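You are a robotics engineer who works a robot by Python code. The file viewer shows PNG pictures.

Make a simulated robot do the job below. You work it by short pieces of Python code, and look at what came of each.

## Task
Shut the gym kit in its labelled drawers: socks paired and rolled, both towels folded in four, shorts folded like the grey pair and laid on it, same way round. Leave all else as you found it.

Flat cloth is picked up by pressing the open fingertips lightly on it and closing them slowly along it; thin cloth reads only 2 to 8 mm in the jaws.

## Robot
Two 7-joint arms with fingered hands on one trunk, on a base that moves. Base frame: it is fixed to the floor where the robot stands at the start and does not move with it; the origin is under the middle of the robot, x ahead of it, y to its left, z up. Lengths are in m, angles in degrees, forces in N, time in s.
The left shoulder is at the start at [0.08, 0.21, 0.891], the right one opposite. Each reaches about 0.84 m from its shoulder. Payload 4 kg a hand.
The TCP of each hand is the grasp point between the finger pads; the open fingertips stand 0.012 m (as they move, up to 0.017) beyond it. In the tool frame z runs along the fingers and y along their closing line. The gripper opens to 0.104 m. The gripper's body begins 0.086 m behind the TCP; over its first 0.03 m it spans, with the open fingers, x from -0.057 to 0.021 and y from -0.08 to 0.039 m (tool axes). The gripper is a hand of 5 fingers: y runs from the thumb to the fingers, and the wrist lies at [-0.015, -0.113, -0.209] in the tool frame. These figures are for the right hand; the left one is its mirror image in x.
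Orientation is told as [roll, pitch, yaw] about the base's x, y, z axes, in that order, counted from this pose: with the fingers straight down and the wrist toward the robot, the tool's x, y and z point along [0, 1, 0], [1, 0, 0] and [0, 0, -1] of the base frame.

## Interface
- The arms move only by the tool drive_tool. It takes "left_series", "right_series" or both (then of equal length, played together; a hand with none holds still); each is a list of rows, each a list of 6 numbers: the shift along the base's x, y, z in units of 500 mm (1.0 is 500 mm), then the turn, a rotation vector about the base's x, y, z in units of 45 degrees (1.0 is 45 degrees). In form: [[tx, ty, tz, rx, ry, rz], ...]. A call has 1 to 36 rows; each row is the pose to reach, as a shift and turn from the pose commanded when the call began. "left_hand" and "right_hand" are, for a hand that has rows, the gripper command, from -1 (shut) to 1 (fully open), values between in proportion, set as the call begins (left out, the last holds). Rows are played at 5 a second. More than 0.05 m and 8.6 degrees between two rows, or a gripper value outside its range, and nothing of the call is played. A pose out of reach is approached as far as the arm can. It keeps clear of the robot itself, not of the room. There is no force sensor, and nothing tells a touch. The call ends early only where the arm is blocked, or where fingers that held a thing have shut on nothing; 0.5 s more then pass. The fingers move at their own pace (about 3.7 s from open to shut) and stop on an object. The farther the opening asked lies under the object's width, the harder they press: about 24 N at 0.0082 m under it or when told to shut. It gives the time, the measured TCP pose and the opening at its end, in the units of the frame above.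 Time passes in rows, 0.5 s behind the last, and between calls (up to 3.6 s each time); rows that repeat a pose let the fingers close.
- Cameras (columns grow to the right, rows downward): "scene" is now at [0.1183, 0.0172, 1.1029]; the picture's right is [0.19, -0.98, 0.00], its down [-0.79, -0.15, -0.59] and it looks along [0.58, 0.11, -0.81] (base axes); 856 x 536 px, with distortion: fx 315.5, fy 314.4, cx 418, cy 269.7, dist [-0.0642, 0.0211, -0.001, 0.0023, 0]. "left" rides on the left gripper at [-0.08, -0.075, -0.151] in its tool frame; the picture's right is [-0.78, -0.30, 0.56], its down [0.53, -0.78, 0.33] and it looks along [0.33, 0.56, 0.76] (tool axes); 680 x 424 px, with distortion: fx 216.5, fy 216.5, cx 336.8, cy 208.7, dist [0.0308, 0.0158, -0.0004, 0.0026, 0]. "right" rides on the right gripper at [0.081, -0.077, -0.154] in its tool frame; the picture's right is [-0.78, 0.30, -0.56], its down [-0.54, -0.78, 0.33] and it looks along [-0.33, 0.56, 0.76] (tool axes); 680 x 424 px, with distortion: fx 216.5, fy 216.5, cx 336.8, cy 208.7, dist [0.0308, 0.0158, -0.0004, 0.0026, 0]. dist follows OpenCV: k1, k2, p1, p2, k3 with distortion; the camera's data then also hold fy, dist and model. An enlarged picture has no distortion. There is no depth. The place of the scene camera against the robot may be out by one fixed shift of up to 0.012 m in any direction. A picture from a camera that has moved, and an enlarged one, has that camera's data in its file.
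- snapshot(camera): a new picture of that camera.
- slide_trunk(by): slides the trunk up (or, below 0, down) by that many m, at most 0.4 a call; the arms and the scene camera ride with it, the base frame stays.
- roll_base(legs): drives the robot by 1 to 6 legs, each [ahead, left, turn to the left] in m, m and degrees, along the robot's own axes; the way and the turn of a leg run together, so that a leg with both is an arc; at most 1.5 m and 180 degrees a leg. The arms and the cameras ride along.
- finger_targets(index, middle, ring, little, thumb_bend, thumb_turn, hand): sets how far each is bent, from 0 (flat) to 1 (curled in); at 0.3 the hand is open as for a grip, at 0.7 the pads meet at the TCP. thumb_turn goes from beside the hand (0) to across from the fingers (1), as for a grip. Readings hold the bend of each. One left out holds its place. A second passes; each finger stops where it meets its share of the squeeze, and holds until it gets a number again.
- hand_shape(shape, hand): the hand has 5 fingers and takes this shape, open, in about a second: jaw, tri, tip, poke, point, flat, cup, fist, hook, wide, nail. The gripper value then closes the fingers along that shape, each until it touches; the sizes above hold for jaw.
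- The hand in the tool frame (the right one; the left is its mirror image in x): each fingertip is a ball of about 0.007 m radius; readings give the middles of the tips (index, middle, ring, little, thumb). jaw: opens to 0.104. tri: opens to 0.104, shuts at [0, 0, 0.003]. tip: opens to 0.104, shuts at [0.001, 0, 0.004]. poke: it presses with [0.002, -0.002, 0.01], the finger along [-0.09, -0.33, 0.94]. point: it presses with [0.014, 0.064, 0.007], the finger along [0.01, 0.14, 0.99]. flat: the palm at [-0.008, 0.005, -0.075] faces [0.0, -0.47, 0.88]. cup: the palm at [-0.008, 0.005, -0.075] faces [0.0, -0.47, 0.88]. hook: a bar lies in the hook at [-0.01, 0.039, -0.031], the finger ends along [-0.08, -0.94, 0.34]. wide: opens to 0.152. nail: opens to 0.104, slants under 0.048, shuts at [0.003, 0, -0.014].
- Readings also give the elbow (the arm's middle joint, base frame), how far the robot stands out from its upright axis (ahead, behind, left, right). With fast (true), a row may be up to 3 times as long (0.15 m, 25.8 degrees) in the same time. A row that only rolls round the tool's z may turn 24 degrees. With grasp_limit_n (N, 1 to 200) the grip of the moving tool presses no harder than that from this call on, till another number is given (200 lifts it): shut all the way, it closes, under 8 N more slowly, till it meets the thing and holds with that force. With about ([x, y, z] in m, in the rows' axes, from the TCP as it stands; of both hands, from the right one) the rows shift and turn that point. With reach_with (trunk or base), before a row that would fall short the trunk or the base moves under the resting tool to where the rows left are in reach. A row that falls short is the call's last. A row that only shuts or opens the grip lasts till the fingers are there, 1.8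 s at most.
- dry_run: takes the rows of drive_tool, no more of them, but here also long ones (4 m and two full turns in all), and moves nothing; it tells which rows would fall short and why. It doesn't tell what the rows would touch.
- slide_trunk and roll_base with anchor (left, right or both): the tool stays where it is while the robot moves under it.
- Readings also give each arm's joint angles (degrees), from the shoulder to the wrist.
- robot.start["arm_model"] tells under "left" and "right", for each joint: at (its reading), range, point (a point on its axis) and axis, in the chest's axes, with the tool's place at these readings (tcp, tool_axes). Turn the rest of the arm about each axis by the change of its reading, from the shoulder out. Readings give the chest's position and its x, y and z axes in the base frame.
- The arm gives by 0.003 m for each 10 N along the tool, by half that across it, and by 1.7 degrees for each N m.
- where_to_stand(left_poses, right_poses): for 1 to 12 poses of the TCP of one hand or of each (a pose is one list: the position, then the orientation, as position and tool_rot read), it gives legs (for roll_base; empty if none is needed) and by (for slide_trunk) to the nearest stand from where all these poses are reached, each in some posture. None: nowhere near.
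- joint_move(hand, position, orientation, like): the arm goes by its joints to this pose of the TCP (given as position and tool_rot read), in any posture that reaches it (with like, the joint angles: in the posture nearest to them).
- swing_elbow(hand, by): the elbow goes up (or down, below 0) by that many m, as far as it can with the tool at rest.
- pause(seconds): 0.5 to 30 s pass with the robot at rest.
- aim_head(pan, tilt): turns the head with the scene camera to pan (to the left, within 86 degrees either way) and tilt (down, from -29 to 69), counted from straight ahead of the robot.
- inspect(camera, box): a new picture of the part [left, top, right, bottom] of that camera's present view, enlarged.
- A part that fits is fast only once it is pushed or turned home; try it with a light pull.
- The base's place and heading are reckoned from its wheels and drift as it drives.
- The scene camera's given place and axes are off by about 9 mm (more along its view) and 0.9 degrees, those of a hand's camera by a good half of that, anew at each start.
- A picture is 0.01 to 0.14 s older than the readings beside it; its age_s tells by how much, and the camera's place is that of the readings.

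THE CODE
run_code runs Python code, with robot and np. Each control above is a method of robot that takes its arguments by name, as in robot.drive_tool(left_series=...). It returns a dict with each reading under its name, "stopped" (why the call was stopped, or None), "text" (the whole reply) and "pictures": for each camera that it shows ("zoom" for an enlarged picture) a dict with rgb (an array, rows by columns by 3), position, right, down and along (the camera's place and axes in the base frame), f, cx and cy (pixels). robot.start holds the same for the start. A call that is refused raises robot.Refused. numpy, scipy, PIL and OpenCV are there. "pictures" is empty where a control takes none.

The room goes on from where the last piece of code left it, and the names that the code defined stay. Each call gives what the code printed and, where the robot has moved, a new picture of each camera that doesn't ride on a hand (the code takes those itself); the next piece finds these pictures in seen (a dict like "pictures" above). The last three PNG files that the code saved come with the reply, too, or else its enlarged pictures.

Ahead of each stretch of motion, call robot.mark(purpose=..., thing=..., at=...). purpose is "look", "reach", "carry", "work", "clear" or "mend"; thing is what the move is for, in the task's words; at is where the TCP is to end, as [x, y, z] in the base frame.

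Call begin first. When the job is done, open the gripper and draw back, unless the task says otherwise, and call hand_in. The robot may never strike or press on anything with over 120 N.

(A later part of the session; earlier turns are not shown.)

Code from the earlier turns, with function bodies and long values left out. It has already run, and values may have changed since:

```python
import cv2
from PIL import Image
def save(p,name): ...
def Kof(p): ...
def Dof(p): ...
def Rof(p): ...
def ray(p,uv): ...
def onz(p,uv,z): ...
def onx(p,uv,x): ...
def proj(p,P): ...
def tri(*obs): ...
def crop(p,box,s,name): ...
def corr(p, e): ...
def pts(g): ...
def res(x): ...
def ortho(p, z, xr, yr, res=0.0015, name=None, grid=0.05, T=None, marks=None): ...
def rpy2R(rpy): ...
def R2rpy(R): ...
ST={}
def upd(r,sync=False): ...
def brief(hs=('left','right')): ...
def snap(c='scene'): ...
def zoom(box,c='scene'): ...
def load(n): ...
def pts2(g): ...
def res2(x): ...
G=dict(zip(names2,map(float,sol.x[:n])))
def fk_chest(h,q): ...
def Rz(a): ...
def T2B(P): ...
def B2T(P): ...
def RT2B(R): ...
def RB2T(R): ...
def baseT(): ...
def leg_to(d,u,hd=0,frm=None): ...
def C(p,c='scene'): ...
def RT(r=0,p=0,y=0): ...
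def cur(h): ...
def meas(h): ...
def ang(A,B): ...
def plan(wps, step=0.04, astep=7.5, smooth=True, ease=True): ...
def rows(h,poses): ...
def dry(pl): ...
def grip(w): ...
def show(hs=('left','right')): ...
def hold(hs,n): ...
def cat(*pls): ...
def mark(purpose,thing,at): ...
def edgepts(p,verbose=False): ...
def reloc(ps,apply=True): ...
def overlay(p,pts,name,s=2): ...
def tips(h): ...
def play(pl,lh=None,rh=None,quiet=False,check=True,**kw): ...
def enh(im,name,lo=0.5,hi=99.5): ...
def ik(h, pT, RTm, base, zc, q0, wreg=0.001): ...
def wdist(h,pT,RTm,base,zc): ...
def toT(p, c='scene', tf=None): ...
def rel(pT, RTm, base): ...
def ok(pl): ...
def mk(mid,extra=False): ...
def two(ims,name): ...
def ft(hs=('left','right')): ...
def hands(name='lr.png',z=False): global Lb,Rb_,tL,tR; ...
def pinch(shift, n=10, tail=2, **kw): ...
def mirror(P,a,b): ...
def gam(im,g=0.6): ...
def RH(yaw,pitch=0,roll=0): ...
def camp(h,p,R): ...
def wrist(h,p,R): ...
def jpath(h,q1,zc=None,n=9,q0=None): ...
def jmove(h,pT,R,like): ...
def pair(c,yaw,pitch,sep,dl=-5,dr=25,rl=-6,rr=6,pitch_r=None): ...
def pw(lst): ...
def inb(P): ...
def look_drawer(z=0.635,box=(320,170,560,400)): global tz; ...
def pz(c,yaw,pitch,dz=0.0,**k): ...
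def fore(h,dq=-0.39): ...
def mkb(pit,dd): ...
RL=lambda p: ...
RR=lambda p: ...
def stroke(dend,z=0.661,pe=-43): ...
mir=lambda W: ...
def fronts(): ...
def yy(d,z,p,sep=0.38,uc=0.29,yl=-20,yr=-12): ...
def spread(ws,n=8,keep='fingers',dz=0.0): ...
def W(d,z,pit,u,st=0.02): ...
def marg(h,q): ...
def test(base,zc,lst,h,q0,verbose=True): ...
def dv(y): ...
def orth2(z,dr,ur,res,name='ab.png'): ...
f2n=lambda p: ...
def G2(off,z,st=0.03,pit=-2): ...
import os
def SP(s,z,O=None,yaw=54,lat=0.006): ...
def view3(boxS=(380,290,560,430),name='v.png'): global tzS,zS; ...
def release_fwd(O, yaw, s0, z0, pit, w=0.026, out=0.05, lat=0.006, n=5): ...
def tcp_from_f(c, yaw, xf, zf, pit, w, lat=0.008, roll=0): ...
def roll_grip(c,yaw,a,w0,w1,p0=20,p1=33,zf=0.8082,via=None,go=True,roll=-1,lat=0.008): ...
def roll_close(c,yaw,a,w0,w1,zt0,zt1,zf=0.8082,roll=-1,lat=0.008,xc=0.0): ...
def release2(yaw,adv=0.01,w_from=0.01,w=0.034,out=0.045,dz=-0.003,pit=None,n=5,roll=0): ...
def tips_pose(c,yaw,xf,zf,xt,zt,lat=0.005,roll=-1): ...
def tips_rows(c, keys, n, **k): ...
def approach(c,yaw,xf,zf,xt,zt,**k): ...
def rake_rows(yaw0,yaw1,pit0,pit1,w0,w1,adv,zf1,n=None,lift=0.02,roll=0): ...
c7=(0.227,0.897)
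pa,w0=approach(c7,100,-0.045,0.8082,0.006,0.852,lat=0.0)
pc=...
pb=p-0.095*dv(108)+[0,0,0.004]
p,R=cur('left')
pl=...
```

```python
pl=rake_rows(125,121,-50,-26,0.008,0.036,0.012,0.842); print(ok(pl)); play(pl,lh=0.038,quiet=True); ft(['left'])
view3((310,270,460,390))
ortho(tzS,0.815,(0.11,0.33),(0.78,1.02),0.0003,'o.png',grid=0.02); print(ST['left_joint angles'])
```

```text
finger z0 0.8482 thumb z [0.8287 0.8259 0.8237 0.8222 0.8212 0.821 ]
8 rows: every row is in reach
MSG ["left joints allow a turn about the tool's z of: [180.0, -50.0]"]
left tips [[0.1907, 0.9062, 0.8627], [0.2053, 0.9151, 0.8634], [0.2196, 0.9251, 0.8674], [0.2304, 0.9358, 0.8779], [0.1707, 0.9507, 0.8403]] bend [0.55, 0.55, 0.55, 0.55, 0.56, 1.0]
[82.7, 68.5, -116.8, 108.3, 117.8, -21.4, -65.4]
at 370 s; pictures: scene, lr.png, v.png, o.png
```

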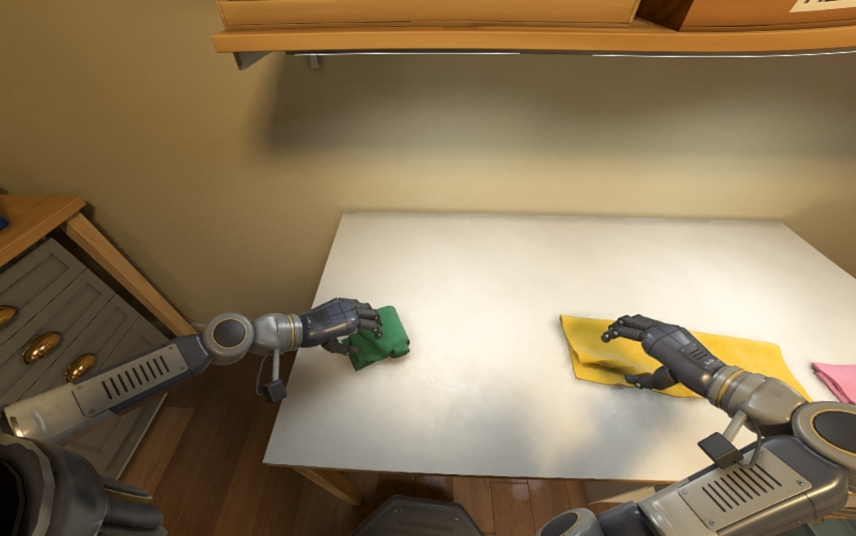

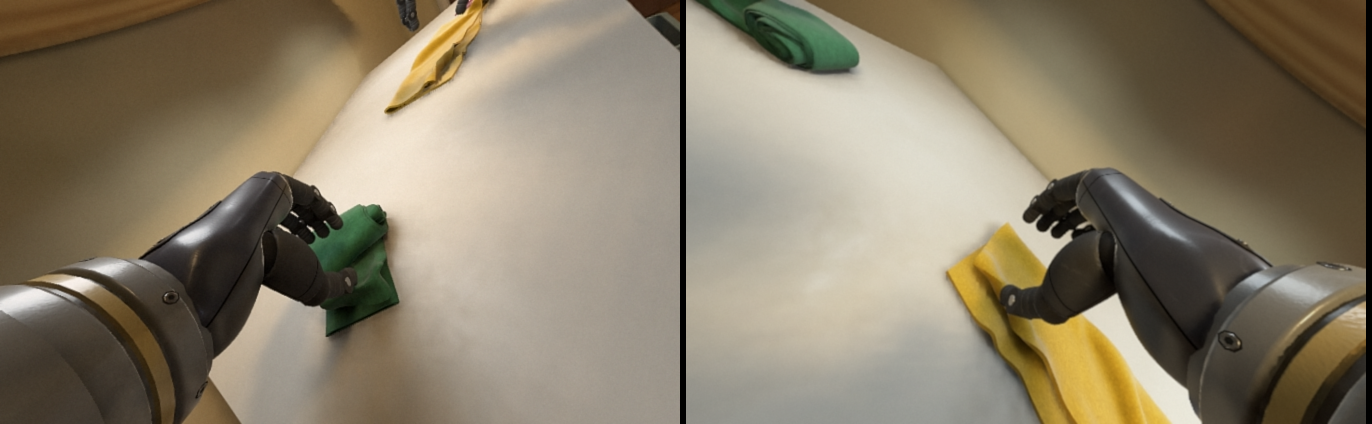

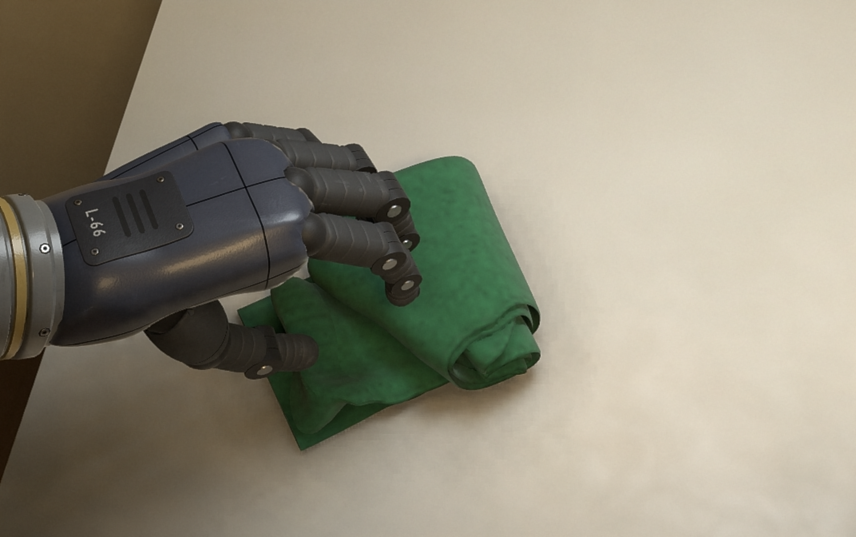

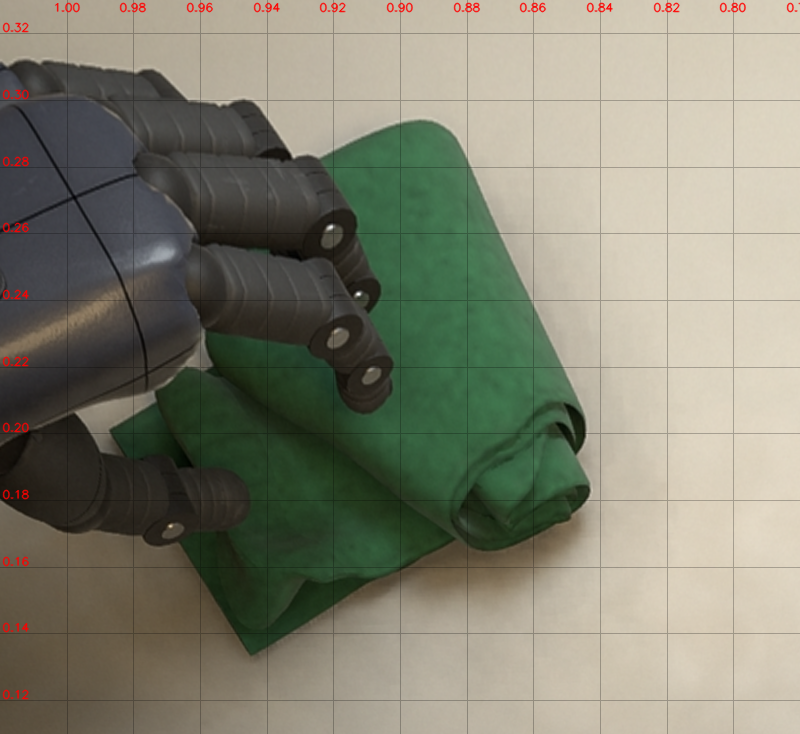

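```python
c8=(0.218,0.889)
pa,w0=approach(c8,114,-0.048,0.8082,0.004,0.853,lat=0.0)
pc={'left':tips_rows(c8,[(0,114,-0.048,0.8082,0.004,0.853),(0.35,114,-0.043,0.8082,0.004,0.835),(1,114,-0.019,0.809,0.004,0.831)],8,lat=0.0)}
pc['left'].append(pc['left'][-1])
print(w0,ok(cat(pa,pc)),[round(float(ang(a[1],b[1])),1) for a,b in zip([pa['left'][-1]]+pc['left'][:-1],pc['left'])])
mark('reach','socks',pc['left'][-1][0])
play(pa,lh=w0,quiet=True); ft(['left'])
play(pc,lh=0.015); ft(['left'])
pb=np.array([0.235,0.705,0.828])
mark('work','socks',[0.19,0.81,0.843])
play(plan({'left':[(pb,RH(100-180,38,-1),0.025)]}),quiet=True)
view3((375,265,525,385))
ortho(tzS,0.81,(0.12,0.34),(0.65,0.91),0.0003,'o.png',grid=0.02); print(cur('left')[0])
```

```text
0.054637016252165244 22 rows: every row is in reach [3.4, 4.0, 3.4, 1.8, 2.1, 2.6, 3.2, 4.0, 0.0]
MSG ["left joints allow a turn about the tool's z of: [70.0, -130.0]"]
left tips [[0.2326, 0.8432, 0.8082], [0.2476, 0.8498, 0.8087], [0.2644, 0.8544, 0.8104], [0.2827, 0.8519, 0.8175], [0.2164, 0.8927, 0.8542]] bend [0.49, 0.49, 0.49, 0.49, 0.51, 1.0]
MSG ["left joints allow a turn about the tool's z of: [60.0, -130.0]"]
left t 375.8 T [0.222  0.8795 0.8236] [ -1.1  44.  -66.2] err mm [-0.3 -0.2  0.7] w 0.0111 q [14.0, 78.8, -98.6, 68.0, 82.6, -84.9, -6.0] elbowT [0.13  1.093 1.114] chest z 1.1695
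left tips [[0.219, 0.8704, 0.8118], [0.2348, 0.8782, 0.8117], [0.2492, 0.8861, 0.8178], [0.267, 0.8843, 0.8259], [0.2165, 0.8906, 0.8307]] bend [0.65, 0.66, 0.7, 0.7, 0.65, 1.0]
MSG ["left joints allow a turn about the tool's z of: [20.0, -100.0]"]
[0.235 0.705 0.828]
at 378 s; pictures: scene, lr.png, v.png, o.png
```

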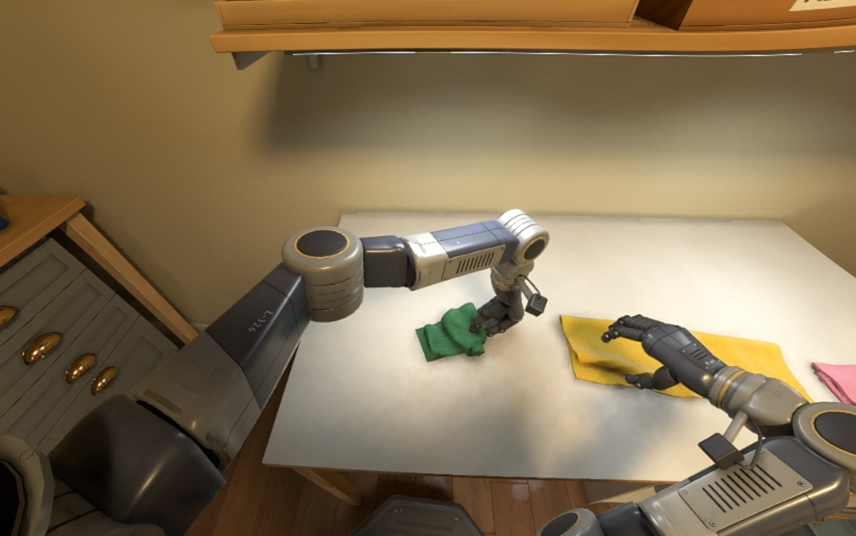

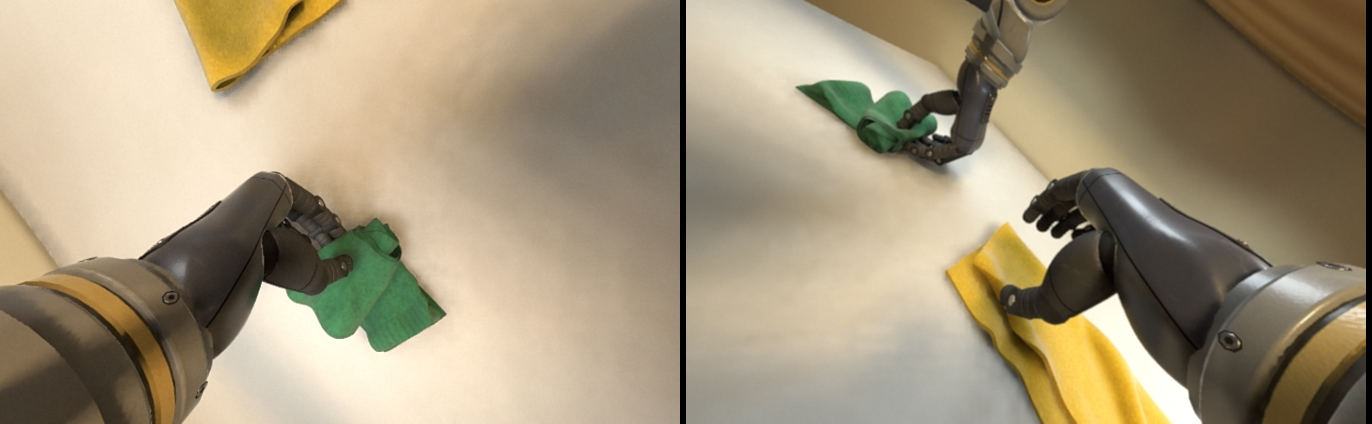

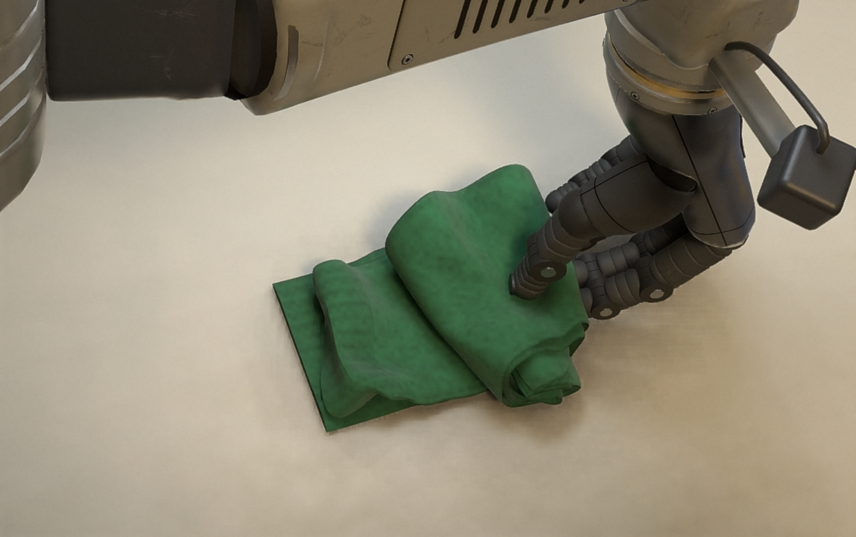

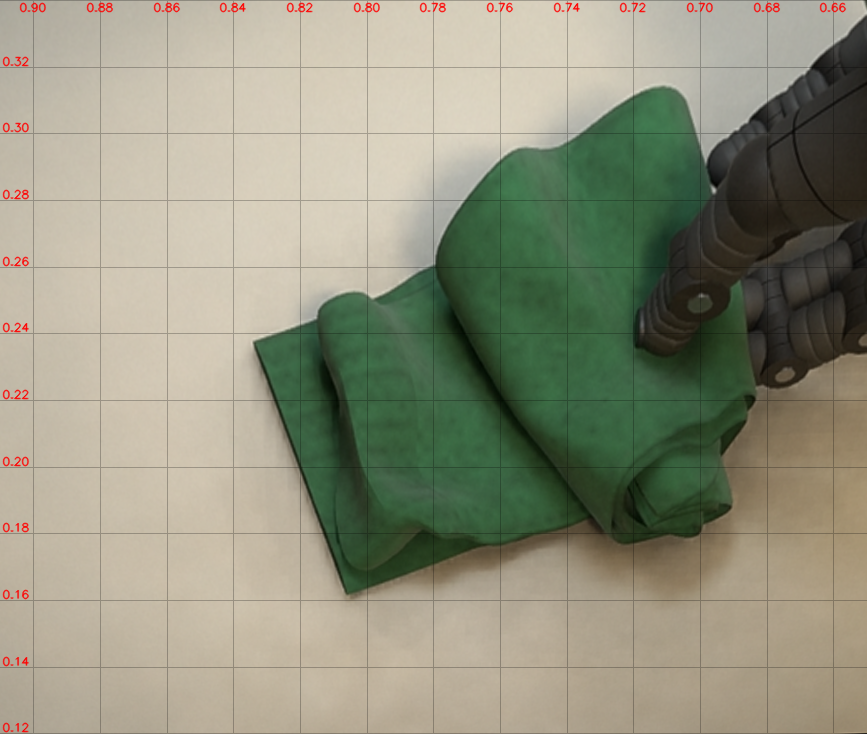

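```python
p,R=cur('left')
pl=plan({'left':[(p+0.045*dv(110)+[0,0,0.034],RH(107-180,-4,-1),0.012),(p+0.11*dv(110)+[0,0,0.026],RH(113-180,-44,0),0.012),(p+0.136*dv(110)+[0,0,0.015],RH(114-180,-50,0),0.009)]})
print(ok(pl)); play(pl); ft(['left'])
view3((345,275,495,395)); two([zoom([290,190,430,300],'left')['rgb'][:423],zoom([40,10,180,120],'right')['rgb'][:423]],'lr.png')
```

```text
16 rows: every row is in reach
MSG ["left joints allow a turn about the tool's z of: [270.0, -90.0]"]
left t 382.7 T [0.1877 0.8331 0.8425] [  0.3 -50.2 -66.2] err mm [-0.7  0.3 -0.5] w 0.0083 q [94.4, 25.5, -110.0, 92.9, 115.6, -47.2, -95.6] elbowT [-0.177  1.157  0.902] chest z 1.1697
left tips [[0.1876, 0.8204, 0.8484], [0.2023, 0.8284, 0.8483], [0.2146, 0.8415, 0.8475], [0.2258, 0.8548, 0.8551], [0.1853, 0.839, 0.8294]] bend [0.66, 0.67, 0.7, 0.7, 0.66, 1.0]
at 383 s; pictures: scene, v.png, lr.png
```

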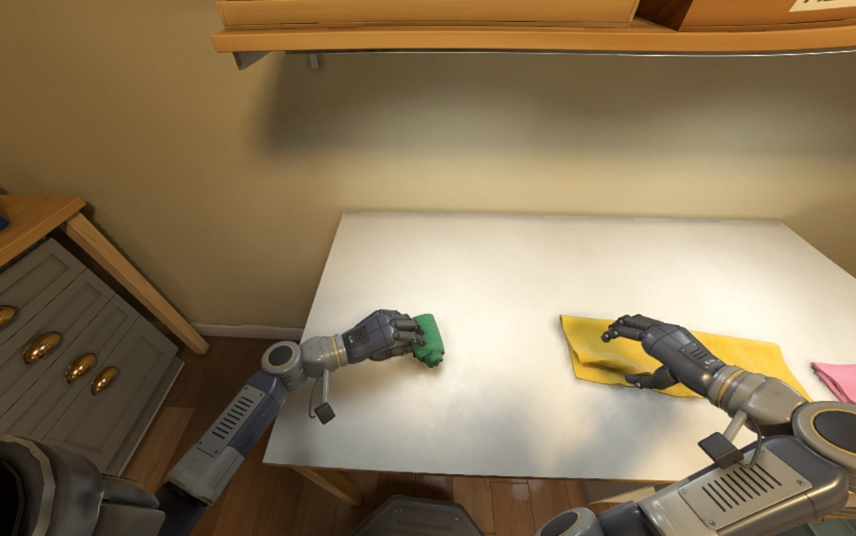

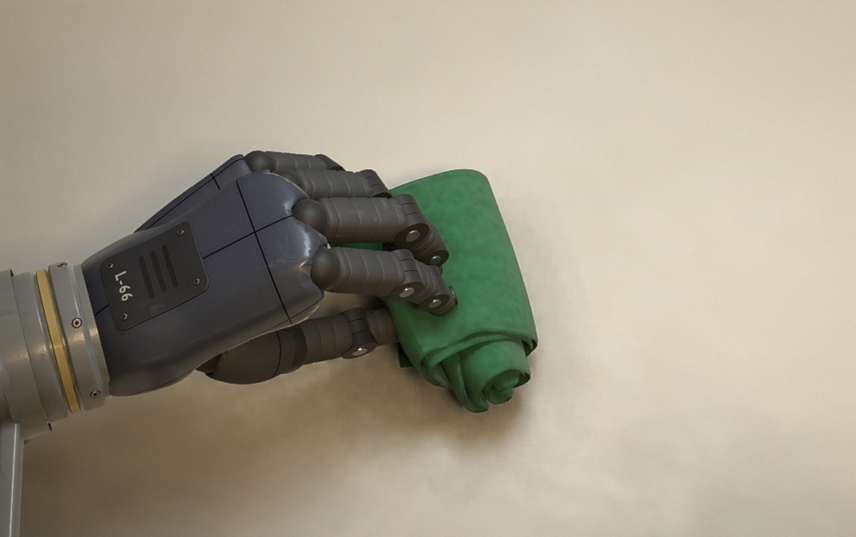

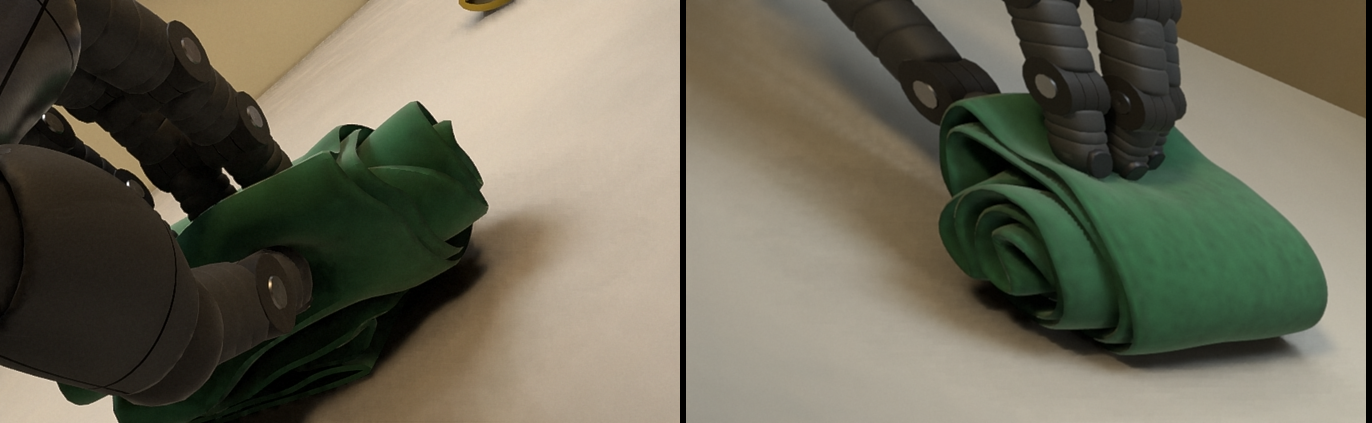

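```python
mark('clear','socks',[0.16,0.87,0.90])
pl=rake_rows(114,112,-50,-26,0.008,0.038,0.012,0.844,lift=0.025); play(pl,lh=0.04,quiet=True); ft(['left'])
view3((345,275,495,395))
ortho(tzS,0.82,(0.10,0.30),(0.72,0.94),0.0003,'o.png',grid=0.02); print(ST['left_joint angles'])
two([zoom([290,170,430,280],'left')['rgb'][:423],zoom([40,10,180,120],'right')['rgb'][:423]],'lr.png')
```

```text
finger z0 0.8489 thumb z [0.8293 0.8266 0.8244 0.823  0.8222 0.8221]
MSG ["left joints allow a turn about the tool's z of: [180.0, -10.0]"]
left tips [[0.1804, 0.8351, 0.8675], [0.1965, 0.843, 0.8703], [0.212, 0.8489, 0.8721], [0.224, 0.8588, 0.8836], [0.1676, 0.8843, 0.8443]] bend [0.54, 0.55, 0.54, 0.55, 0.55, 1.0]
[75.2, 53.5, -105.7, 107.4, 93.2, -35.7, -49.3]
at 386 s; pictures: scene, v.png, o.png, lr.png
```

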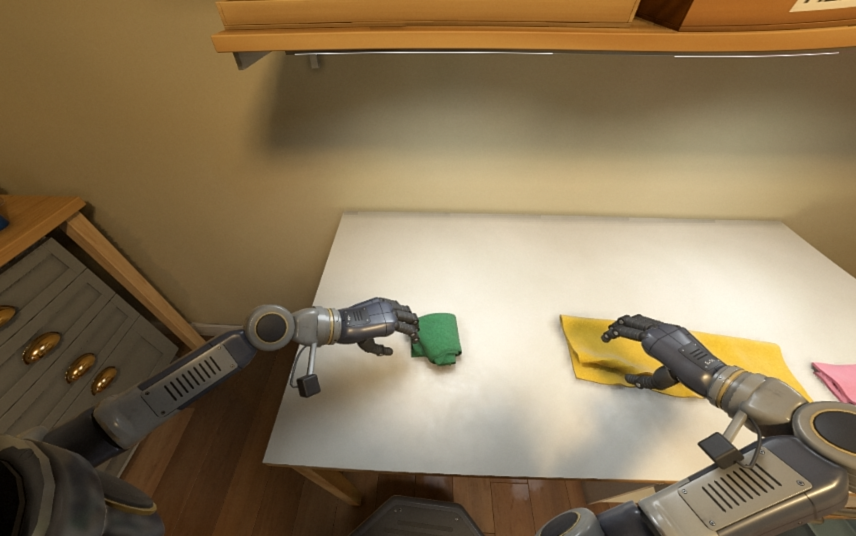

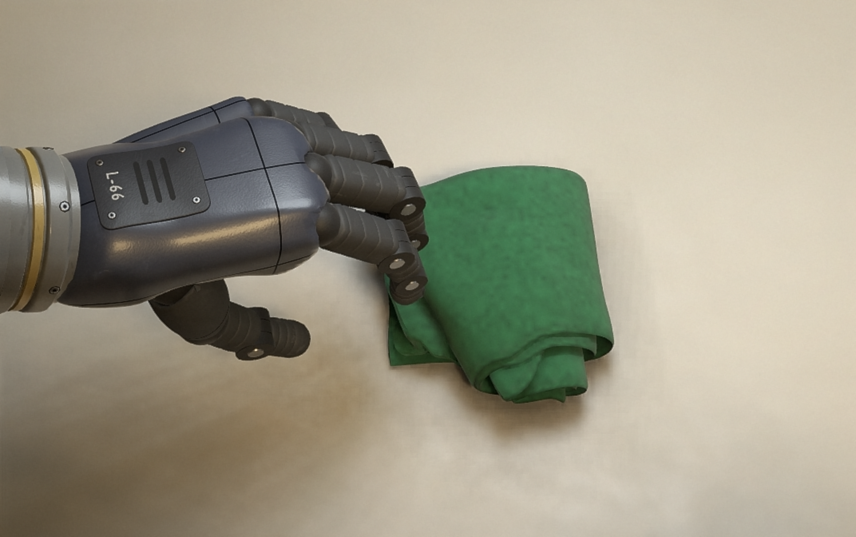

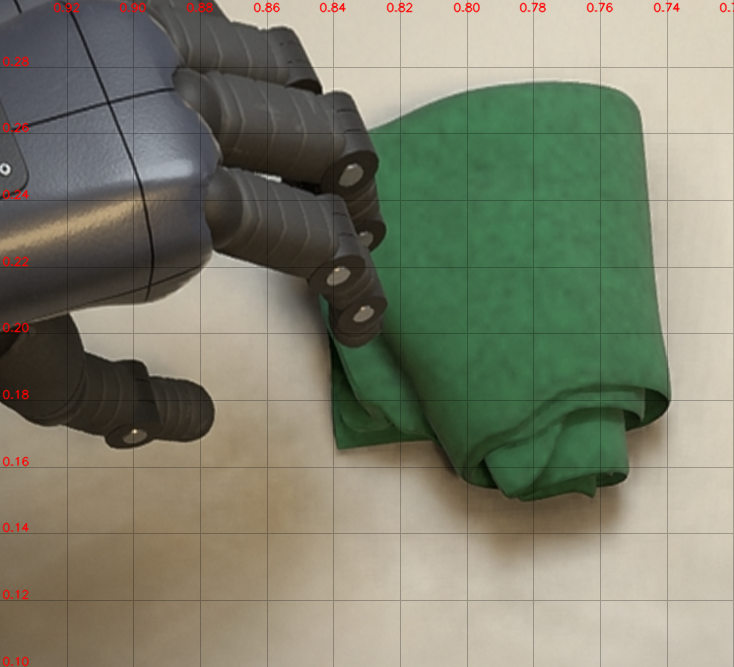

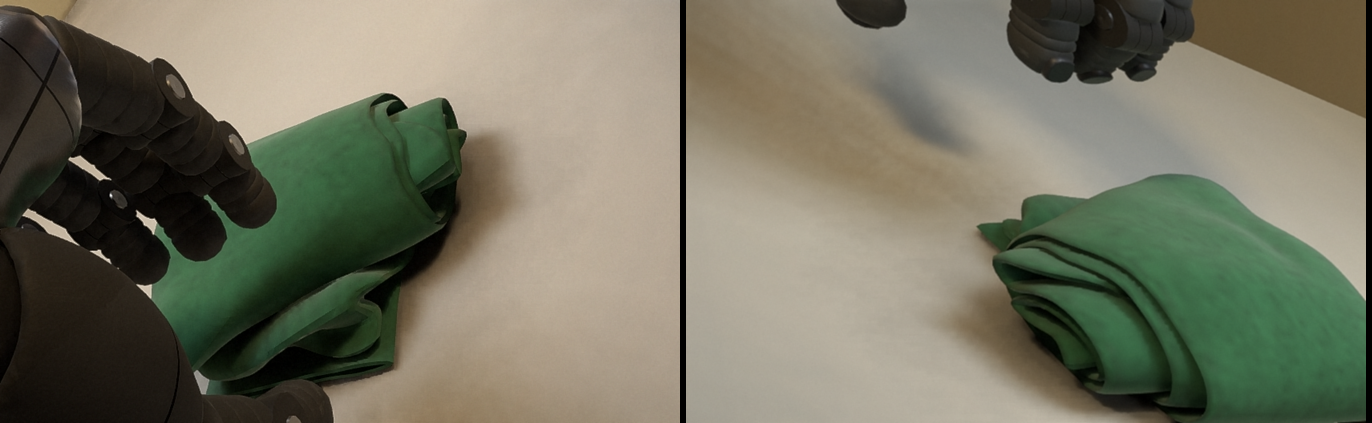

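```python
RP=RH(-85,-1.0,-1); PP=np.array([0.206,0.790,0.8125])
mark('reach','socks',PP)
pl=plan({'left':[([0.19,0.835,0.885],RH(-76,-14,-1),0.008),([0.206,0.79,0.868],RP,0.008),([0.206,0.79,0.845],RP,0.01)]})
print(ok(pl)); play(pl,lh=0.104); ft(['left'])
view3((365,275,515,395)); orth2(0.806,(0.10,0.32),(0.68,0.90),0.0004); os.remove('/tmp/_a.png')
```

```text
15 rows: every row is in reach
MSG ["left joints allow a turn about the tool's z of: [140.0, -190.0]"]
left t 389.6 T [0.2055 0.7898 0.8445] [ -1.2  -1.3 -84.8] err mm [-0.5 -0.2 -0.5] w 0.0972 q [33.4, 71.3, -95.6, 88.3, 91.7, -50.4, -32.1] elbowT [0.081 1.179 1.076] chest z 1.1704
left tips [[0.2043, 0.7318, 0.8425], [0.221, 0.732, 0.8416], [0.2387, 0.7337, 0.8454], [0.2539, 0.7383, 0.8639], [0.2009, 0.8476, 0.8406]] bend [0.31, 0.3, 0.31, 0.31, 0.34, 0.97]
at 390 s; pictures: scene, lr.png, v.png, ab.png
```

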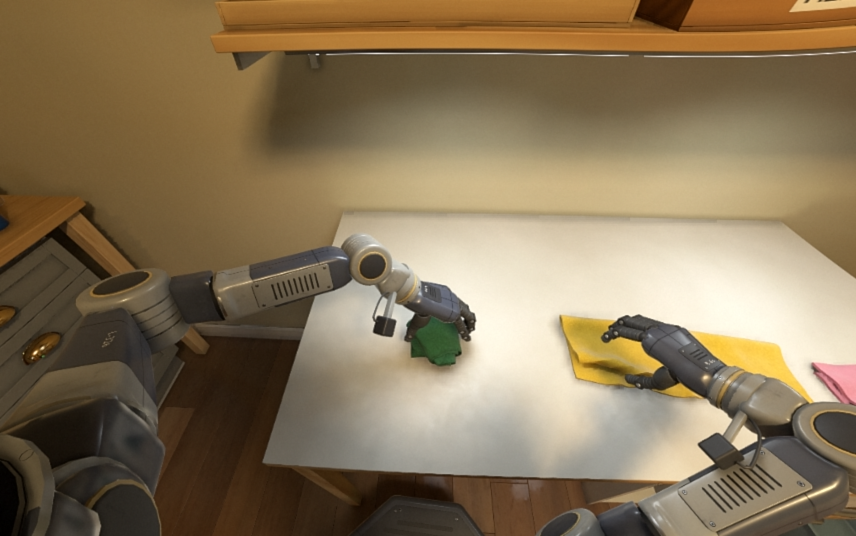

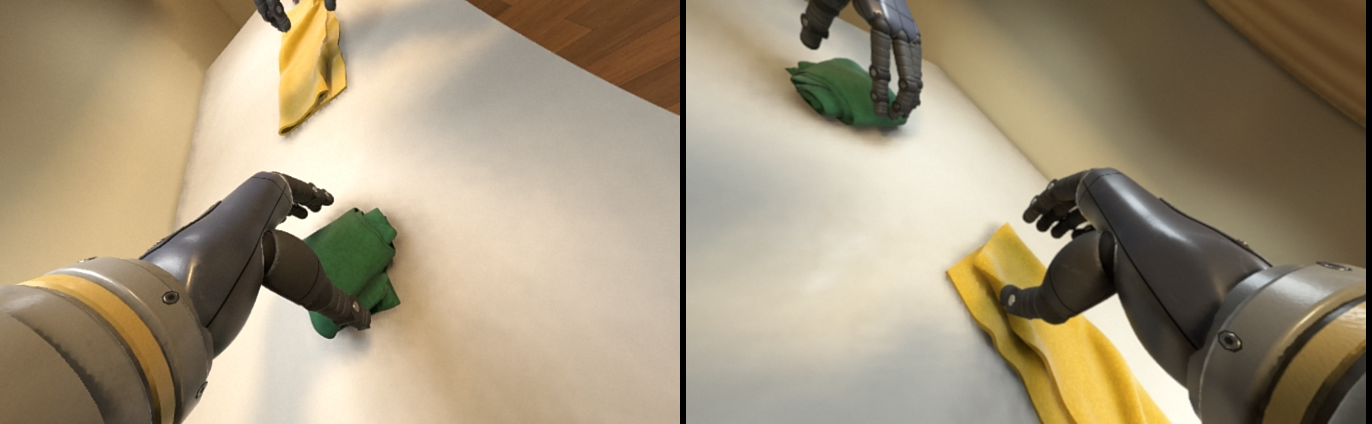

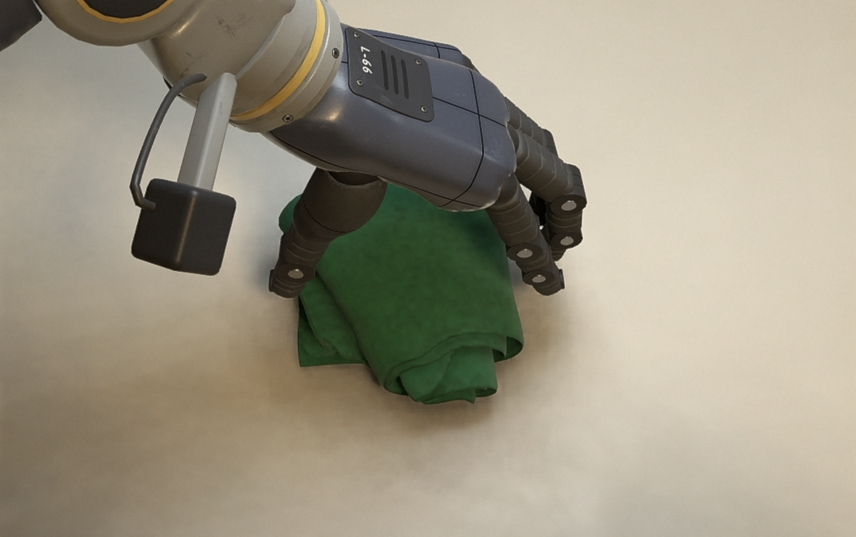

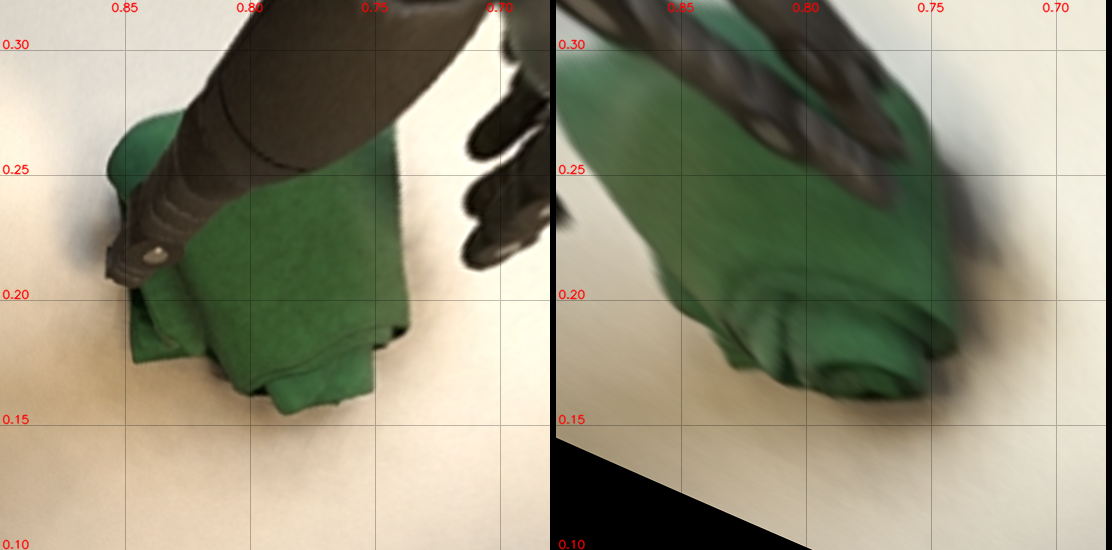

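```python
RP=RH(-85,-0.5,-1); PP=np.array([0.21,0.7925,0.8112])
play(plan({'left':[(PP,RP,0.011)]}),quiet=True); ft(['left'])
pl={'left':[(PP+[0,0,0.0006*min(1,i/6)],RP) for i in range(14)]}
play(pl,lh=0.034); ft(['left']); Image.fromarray(zoom([365,275,515,395])['rgb']).save('v0.png')
mark('carry','socks',[-0.29,-0.11,0.475])
play(plan({'left':[(PP+[0,0,0.05],RH(-85,-6,-1),0.015)]}),quiet=True)
view3((365,265,515,385)); two([zoom([270,180,440,330],'left')['rgb'][:423],zoom([70,0,240,150],'right')['rgb'][:423]],'lr.png')
```

```text
MSG ["left joints allow a turn about the tool's z of: [140.0, -190.0]"]
left tips [[0.208, 0.734, 0.8088], [0.2247, 0.7343, 0.8078], [0.2424, 0.7359, 0.8115], [0.2577, 0.7403, 0.83], [0.2046, 0.8499, 0.808]] bend [0.31, 0.3, 0.31, 0.31, 0.34, 0.97]
MSG ["left joints allow a turn about the tool's z of: [140.0, -190.0]"]
left t 397.9 T [0.2094 0.7924 0.8127] [ -1.2  -0.7 -84.8] err mm [-0.6 -0.1  0.9] w 0.0208 q [32.9, 67.7, -97.1, 84.7, 90.2, -49.1, -35.5] elbowT [0.077 1.174 1.059] chest z 1.1704
left tips [[0.2046, 0.774, 0.8085], [0.2221, 0.7763, 0.8077], [0.2382, 0.7824, 0.8119], [0.2527, 0.7817, 0.8245], [0.2083, 0.8082, 0.8105]] bend [0.61, 0.62, 0.65, 0.66, 0.62, 1.0]
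MSG ["left joints allow a turn about the tool's z of: [140.0, -190.0]"]
at 400 s; pictures: scene, v0.png, v.png, lr.png
```

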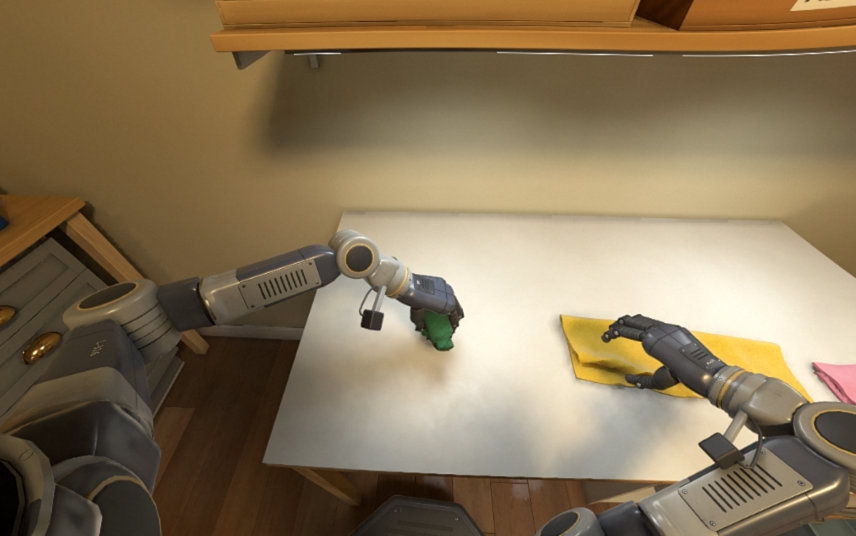

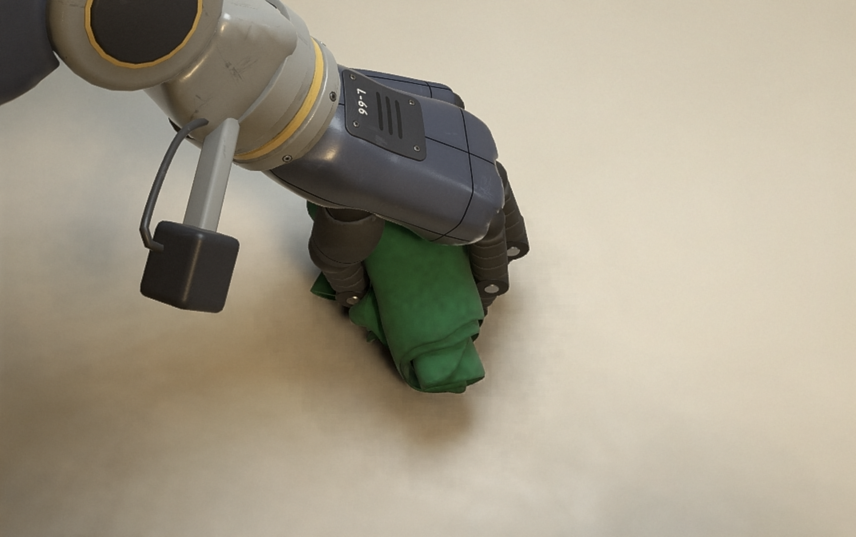

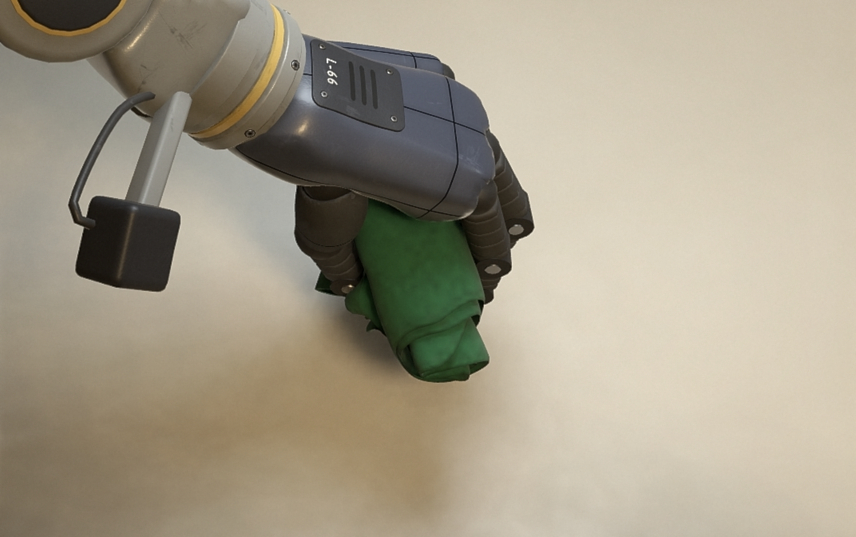

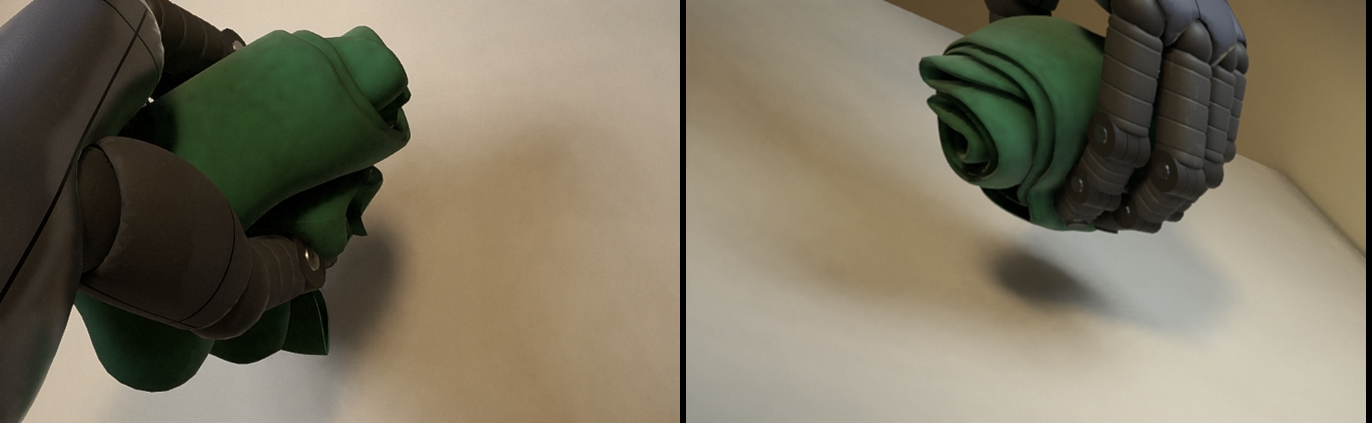

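```python
pl=plan({'left':[([0.231,0.73,0.975],RH(-56,-15,0))]},step=0.03); print(ok(pl)); play(pl)
B1=(-0.43,0.30,-50)
def relT(p,base):
    b=baseT(); v=Rz(np.radians(base[2]-b[2]))@(np.array(p)-[b[0],b[1],0]); return v+[base[0],base[1],0]
for h in ('left','right'): print(h,'after drive',relT(cur(h)[0],B1).round(3),'elbow',relT(B2T(ST[h+'_elbow']),B1).round(3),ST[h+'_joint angles'])
Rl=[('pre',[-0.10,0.012,0.52],RH(0,-40)),('bar',[-0.031,0.012,0.49],RH(0,-40)),('mid',[-0.22,0.012,0.49],RH(0,-40)),('out',[-0.42,0.012,0.49],RH(0,-40)),('off',[-0.48,0.012,0.52],RH(0,-40))]
test(B1,1.05,Rl,'right',[0,12,30,80,30,-60,-30])
Ll=[('roll',[-0.29,-0.11,0.47],RH(-108,-20))]
test(B1,1.05,Ll,'left',[20,40,-60,80,60,-50,-30])
print(G)
```

```text
6 rows: every row is in reach
MSG ["left joints allow a turn about the tool's z of: [180.0, -150.0]"]
left t 401.6 T [0.2307 0.7301 0.9753] [  0.3 -15.  -56. ] err mm [-0.3  0.1  0.3] w 0.0208 q [29.9, 79.7, -86.6, 103.8, 58.0, -47.9, 28.7] elbowT [0.1   1.168 1.116] chest z 1.1706
left after drive [-0.159 -0.11   0.975] elbow [0.066 0.289 1.116] [29.9, 79.7, -86.6, 103.8, 58.0, -47.9, 28.7]
right after drive [-0.402 -0.217  0.9  ] elbow [-0.493  0.073  0.875] [0.1, 12.0, 55.8, 113.7, 54.0, -103.3, -62.9]
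   pre [-26, 0, 2, 58, 123, -31, -133] 0.0001 elb [-0.559, 0.113, 0.75] wd 0.506
   bar [-34, 17, 9, 33, 135, -34, -149] 0.0 elb [-0.475, 0.089, 0.757] wd 0.564
   mid [-35, -15, 18, 62, 128, -43, -140] 0.0 elb [-0.632, 0.135, 0.765] wd 0.495
   out [-35, -36, 31, 62, 133, -67, -145] 0.0 elb [-0.72, 0.163, 0.816] wd 0.495
   off [-35, -44, 34, 65, 135, -73, -144] 0.0 elb [-0.75, 0.174, 0.846] wd 0.483
   roll [0, 22, -72, 49, 58, -2, -34] 0.0 elb [-0.136, 0.306, 0.77] wd 0.53
{'x0': 0.5129930823559369, 'y0': 0.08841422954986898, 'th': 0.16375492721965687, 'l1u': 0.0997180412428645, 'l1zt': 0.7345522139490596, 'l1zb': 0.7012377476349766, 'l2u': 0.09930725137485014, 'l2zt': 0.5667142243837174, 'l2zb': 0.5338880733869155, 'h1z': 0.6642355664116896, 'h2z': 0.4949841347564128, 'hu': 0.07997881647839675, 'hd': 0.035376755333838855, 'fw': 0.21556061263468412, 'zg': 0.59945396090118, 'zb': 0.43454072306763813, 'tu': 0.2691601666585861, 'td': 0.027744631186286204, 'tz': 0.7974115702234928, 'cu': 0.21578521649706284, 'cd': 0.017983419390201347, 'tw': 1.348810583491034, 'tdep': 0.6938856953555995}
at 402 s; pictures: scene
```

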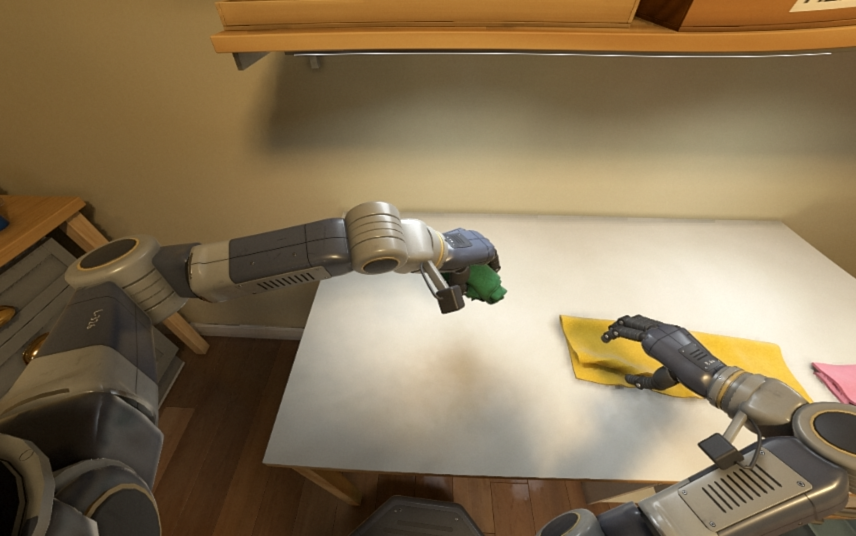

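```python
mark('carry','socks',[-0.159,-0.11,0.975])
leg=leg_to(*B1); print(leg)
r=upd(robot.roll_base(legs=[leg]),True); print(r['stopped'])
r=upd(robot.aim_head(pan=25,tilt=55),True)
S=snap(); reloc(S); print(baseT()); tS=toT(S); show()
ortho(tS,0.806,(-0.1,0.45),(-0.35,0.65),0.001,'o.png');
```

```text
[0.07836120935933265, -0.5576780494157797, -46.1231102693276]
None
reloc shift mm [4.7 1.7] deg 0.73 {'F': (27, 0.0), 'R': (6, 0.1), 'L': (0, 0.0)} mad 0.1
[ -0.4335   0.2991 -50.1047]
left t 421.6 T [-0.1624 -0.1099  0.9744] [   0.3  -15.  -102.3] err mm [0. 0. 0.] w 0.0208 q [29.9, 79.6, -86.6, 103.8, 57.9, -47.9, 28.8] elbowT [0.065 0.287 1.115] chest z 1.1706
right t 421.6 T [-0.4052 -0.2157  0.8999] [  0.1 -25.1 -21.6] err mm [0. 0. 0.] w 0.0569 q [0.1, 12.0, 55.8, 113.7, 54.0, -103.3, -62.9] elbowT [-0.495  0.074  0.875] chest z 1.1706
at 422 s; pictures: scene, o.png
```

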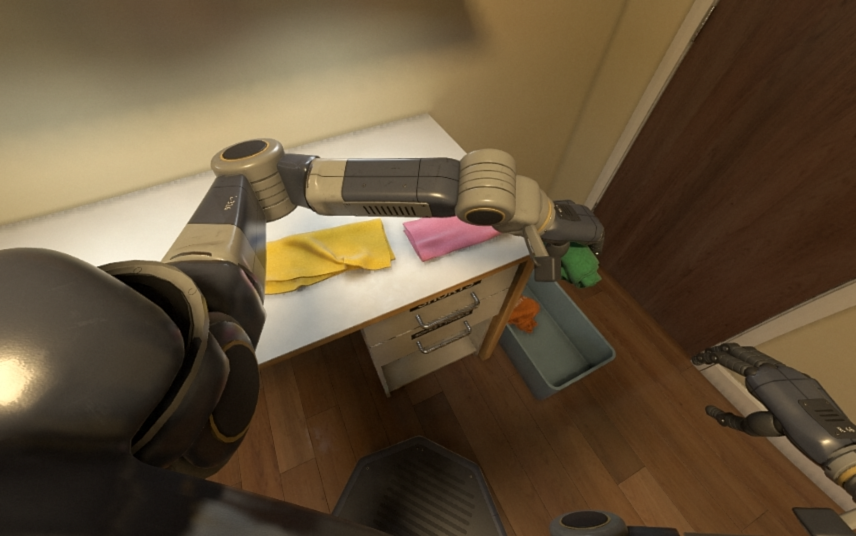

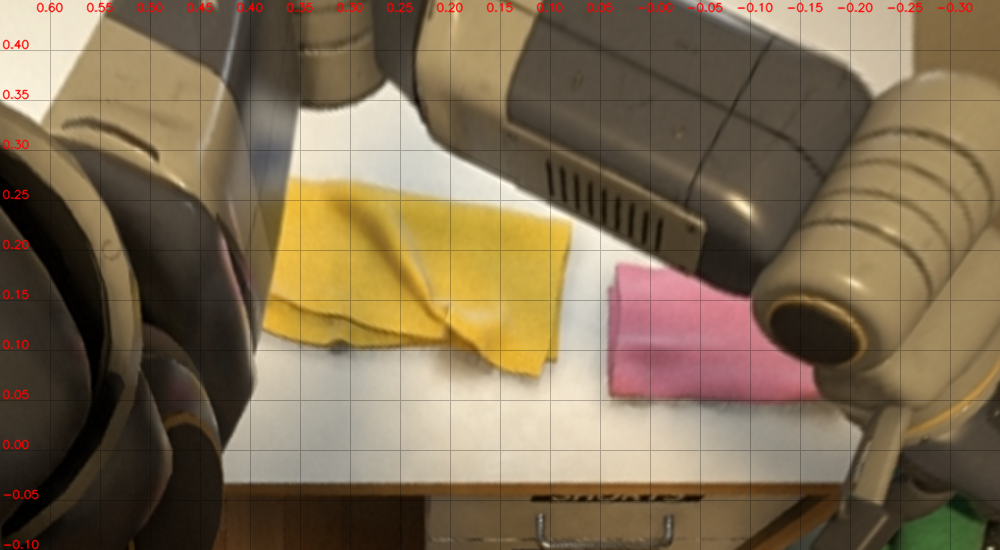

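```python
z=zoom([370,270,510,390]); tz=toT(z); im=np.array(z['rgb']).copy()
pts=[(-0.0354,0.08,0.495),(-0.0354,-0.08,0.495),(-0.0354,0,0.495),(0,0.08,0.495),(0,-0.08,0.495),(-0.0354,0.08,0.664),(-0.0354,-0.08,0.664),(0,0.2156,0.4345),(0,0.2156,0.597)]
for P in pts:
    u=proj(tz,np.array([P]))[0] if np.ndim(proj(tz,np.array([P])))>1 else proj(tz,np.array(P)); cv2.circle(im,(int(round(u[0])),int(round(u[1]))),2,(255,0,0),-1)
Image.fromarray(im).save('z.png'); hands('lr.png')
```

```text
at 422 s; pictures: z.png, lr.png
```

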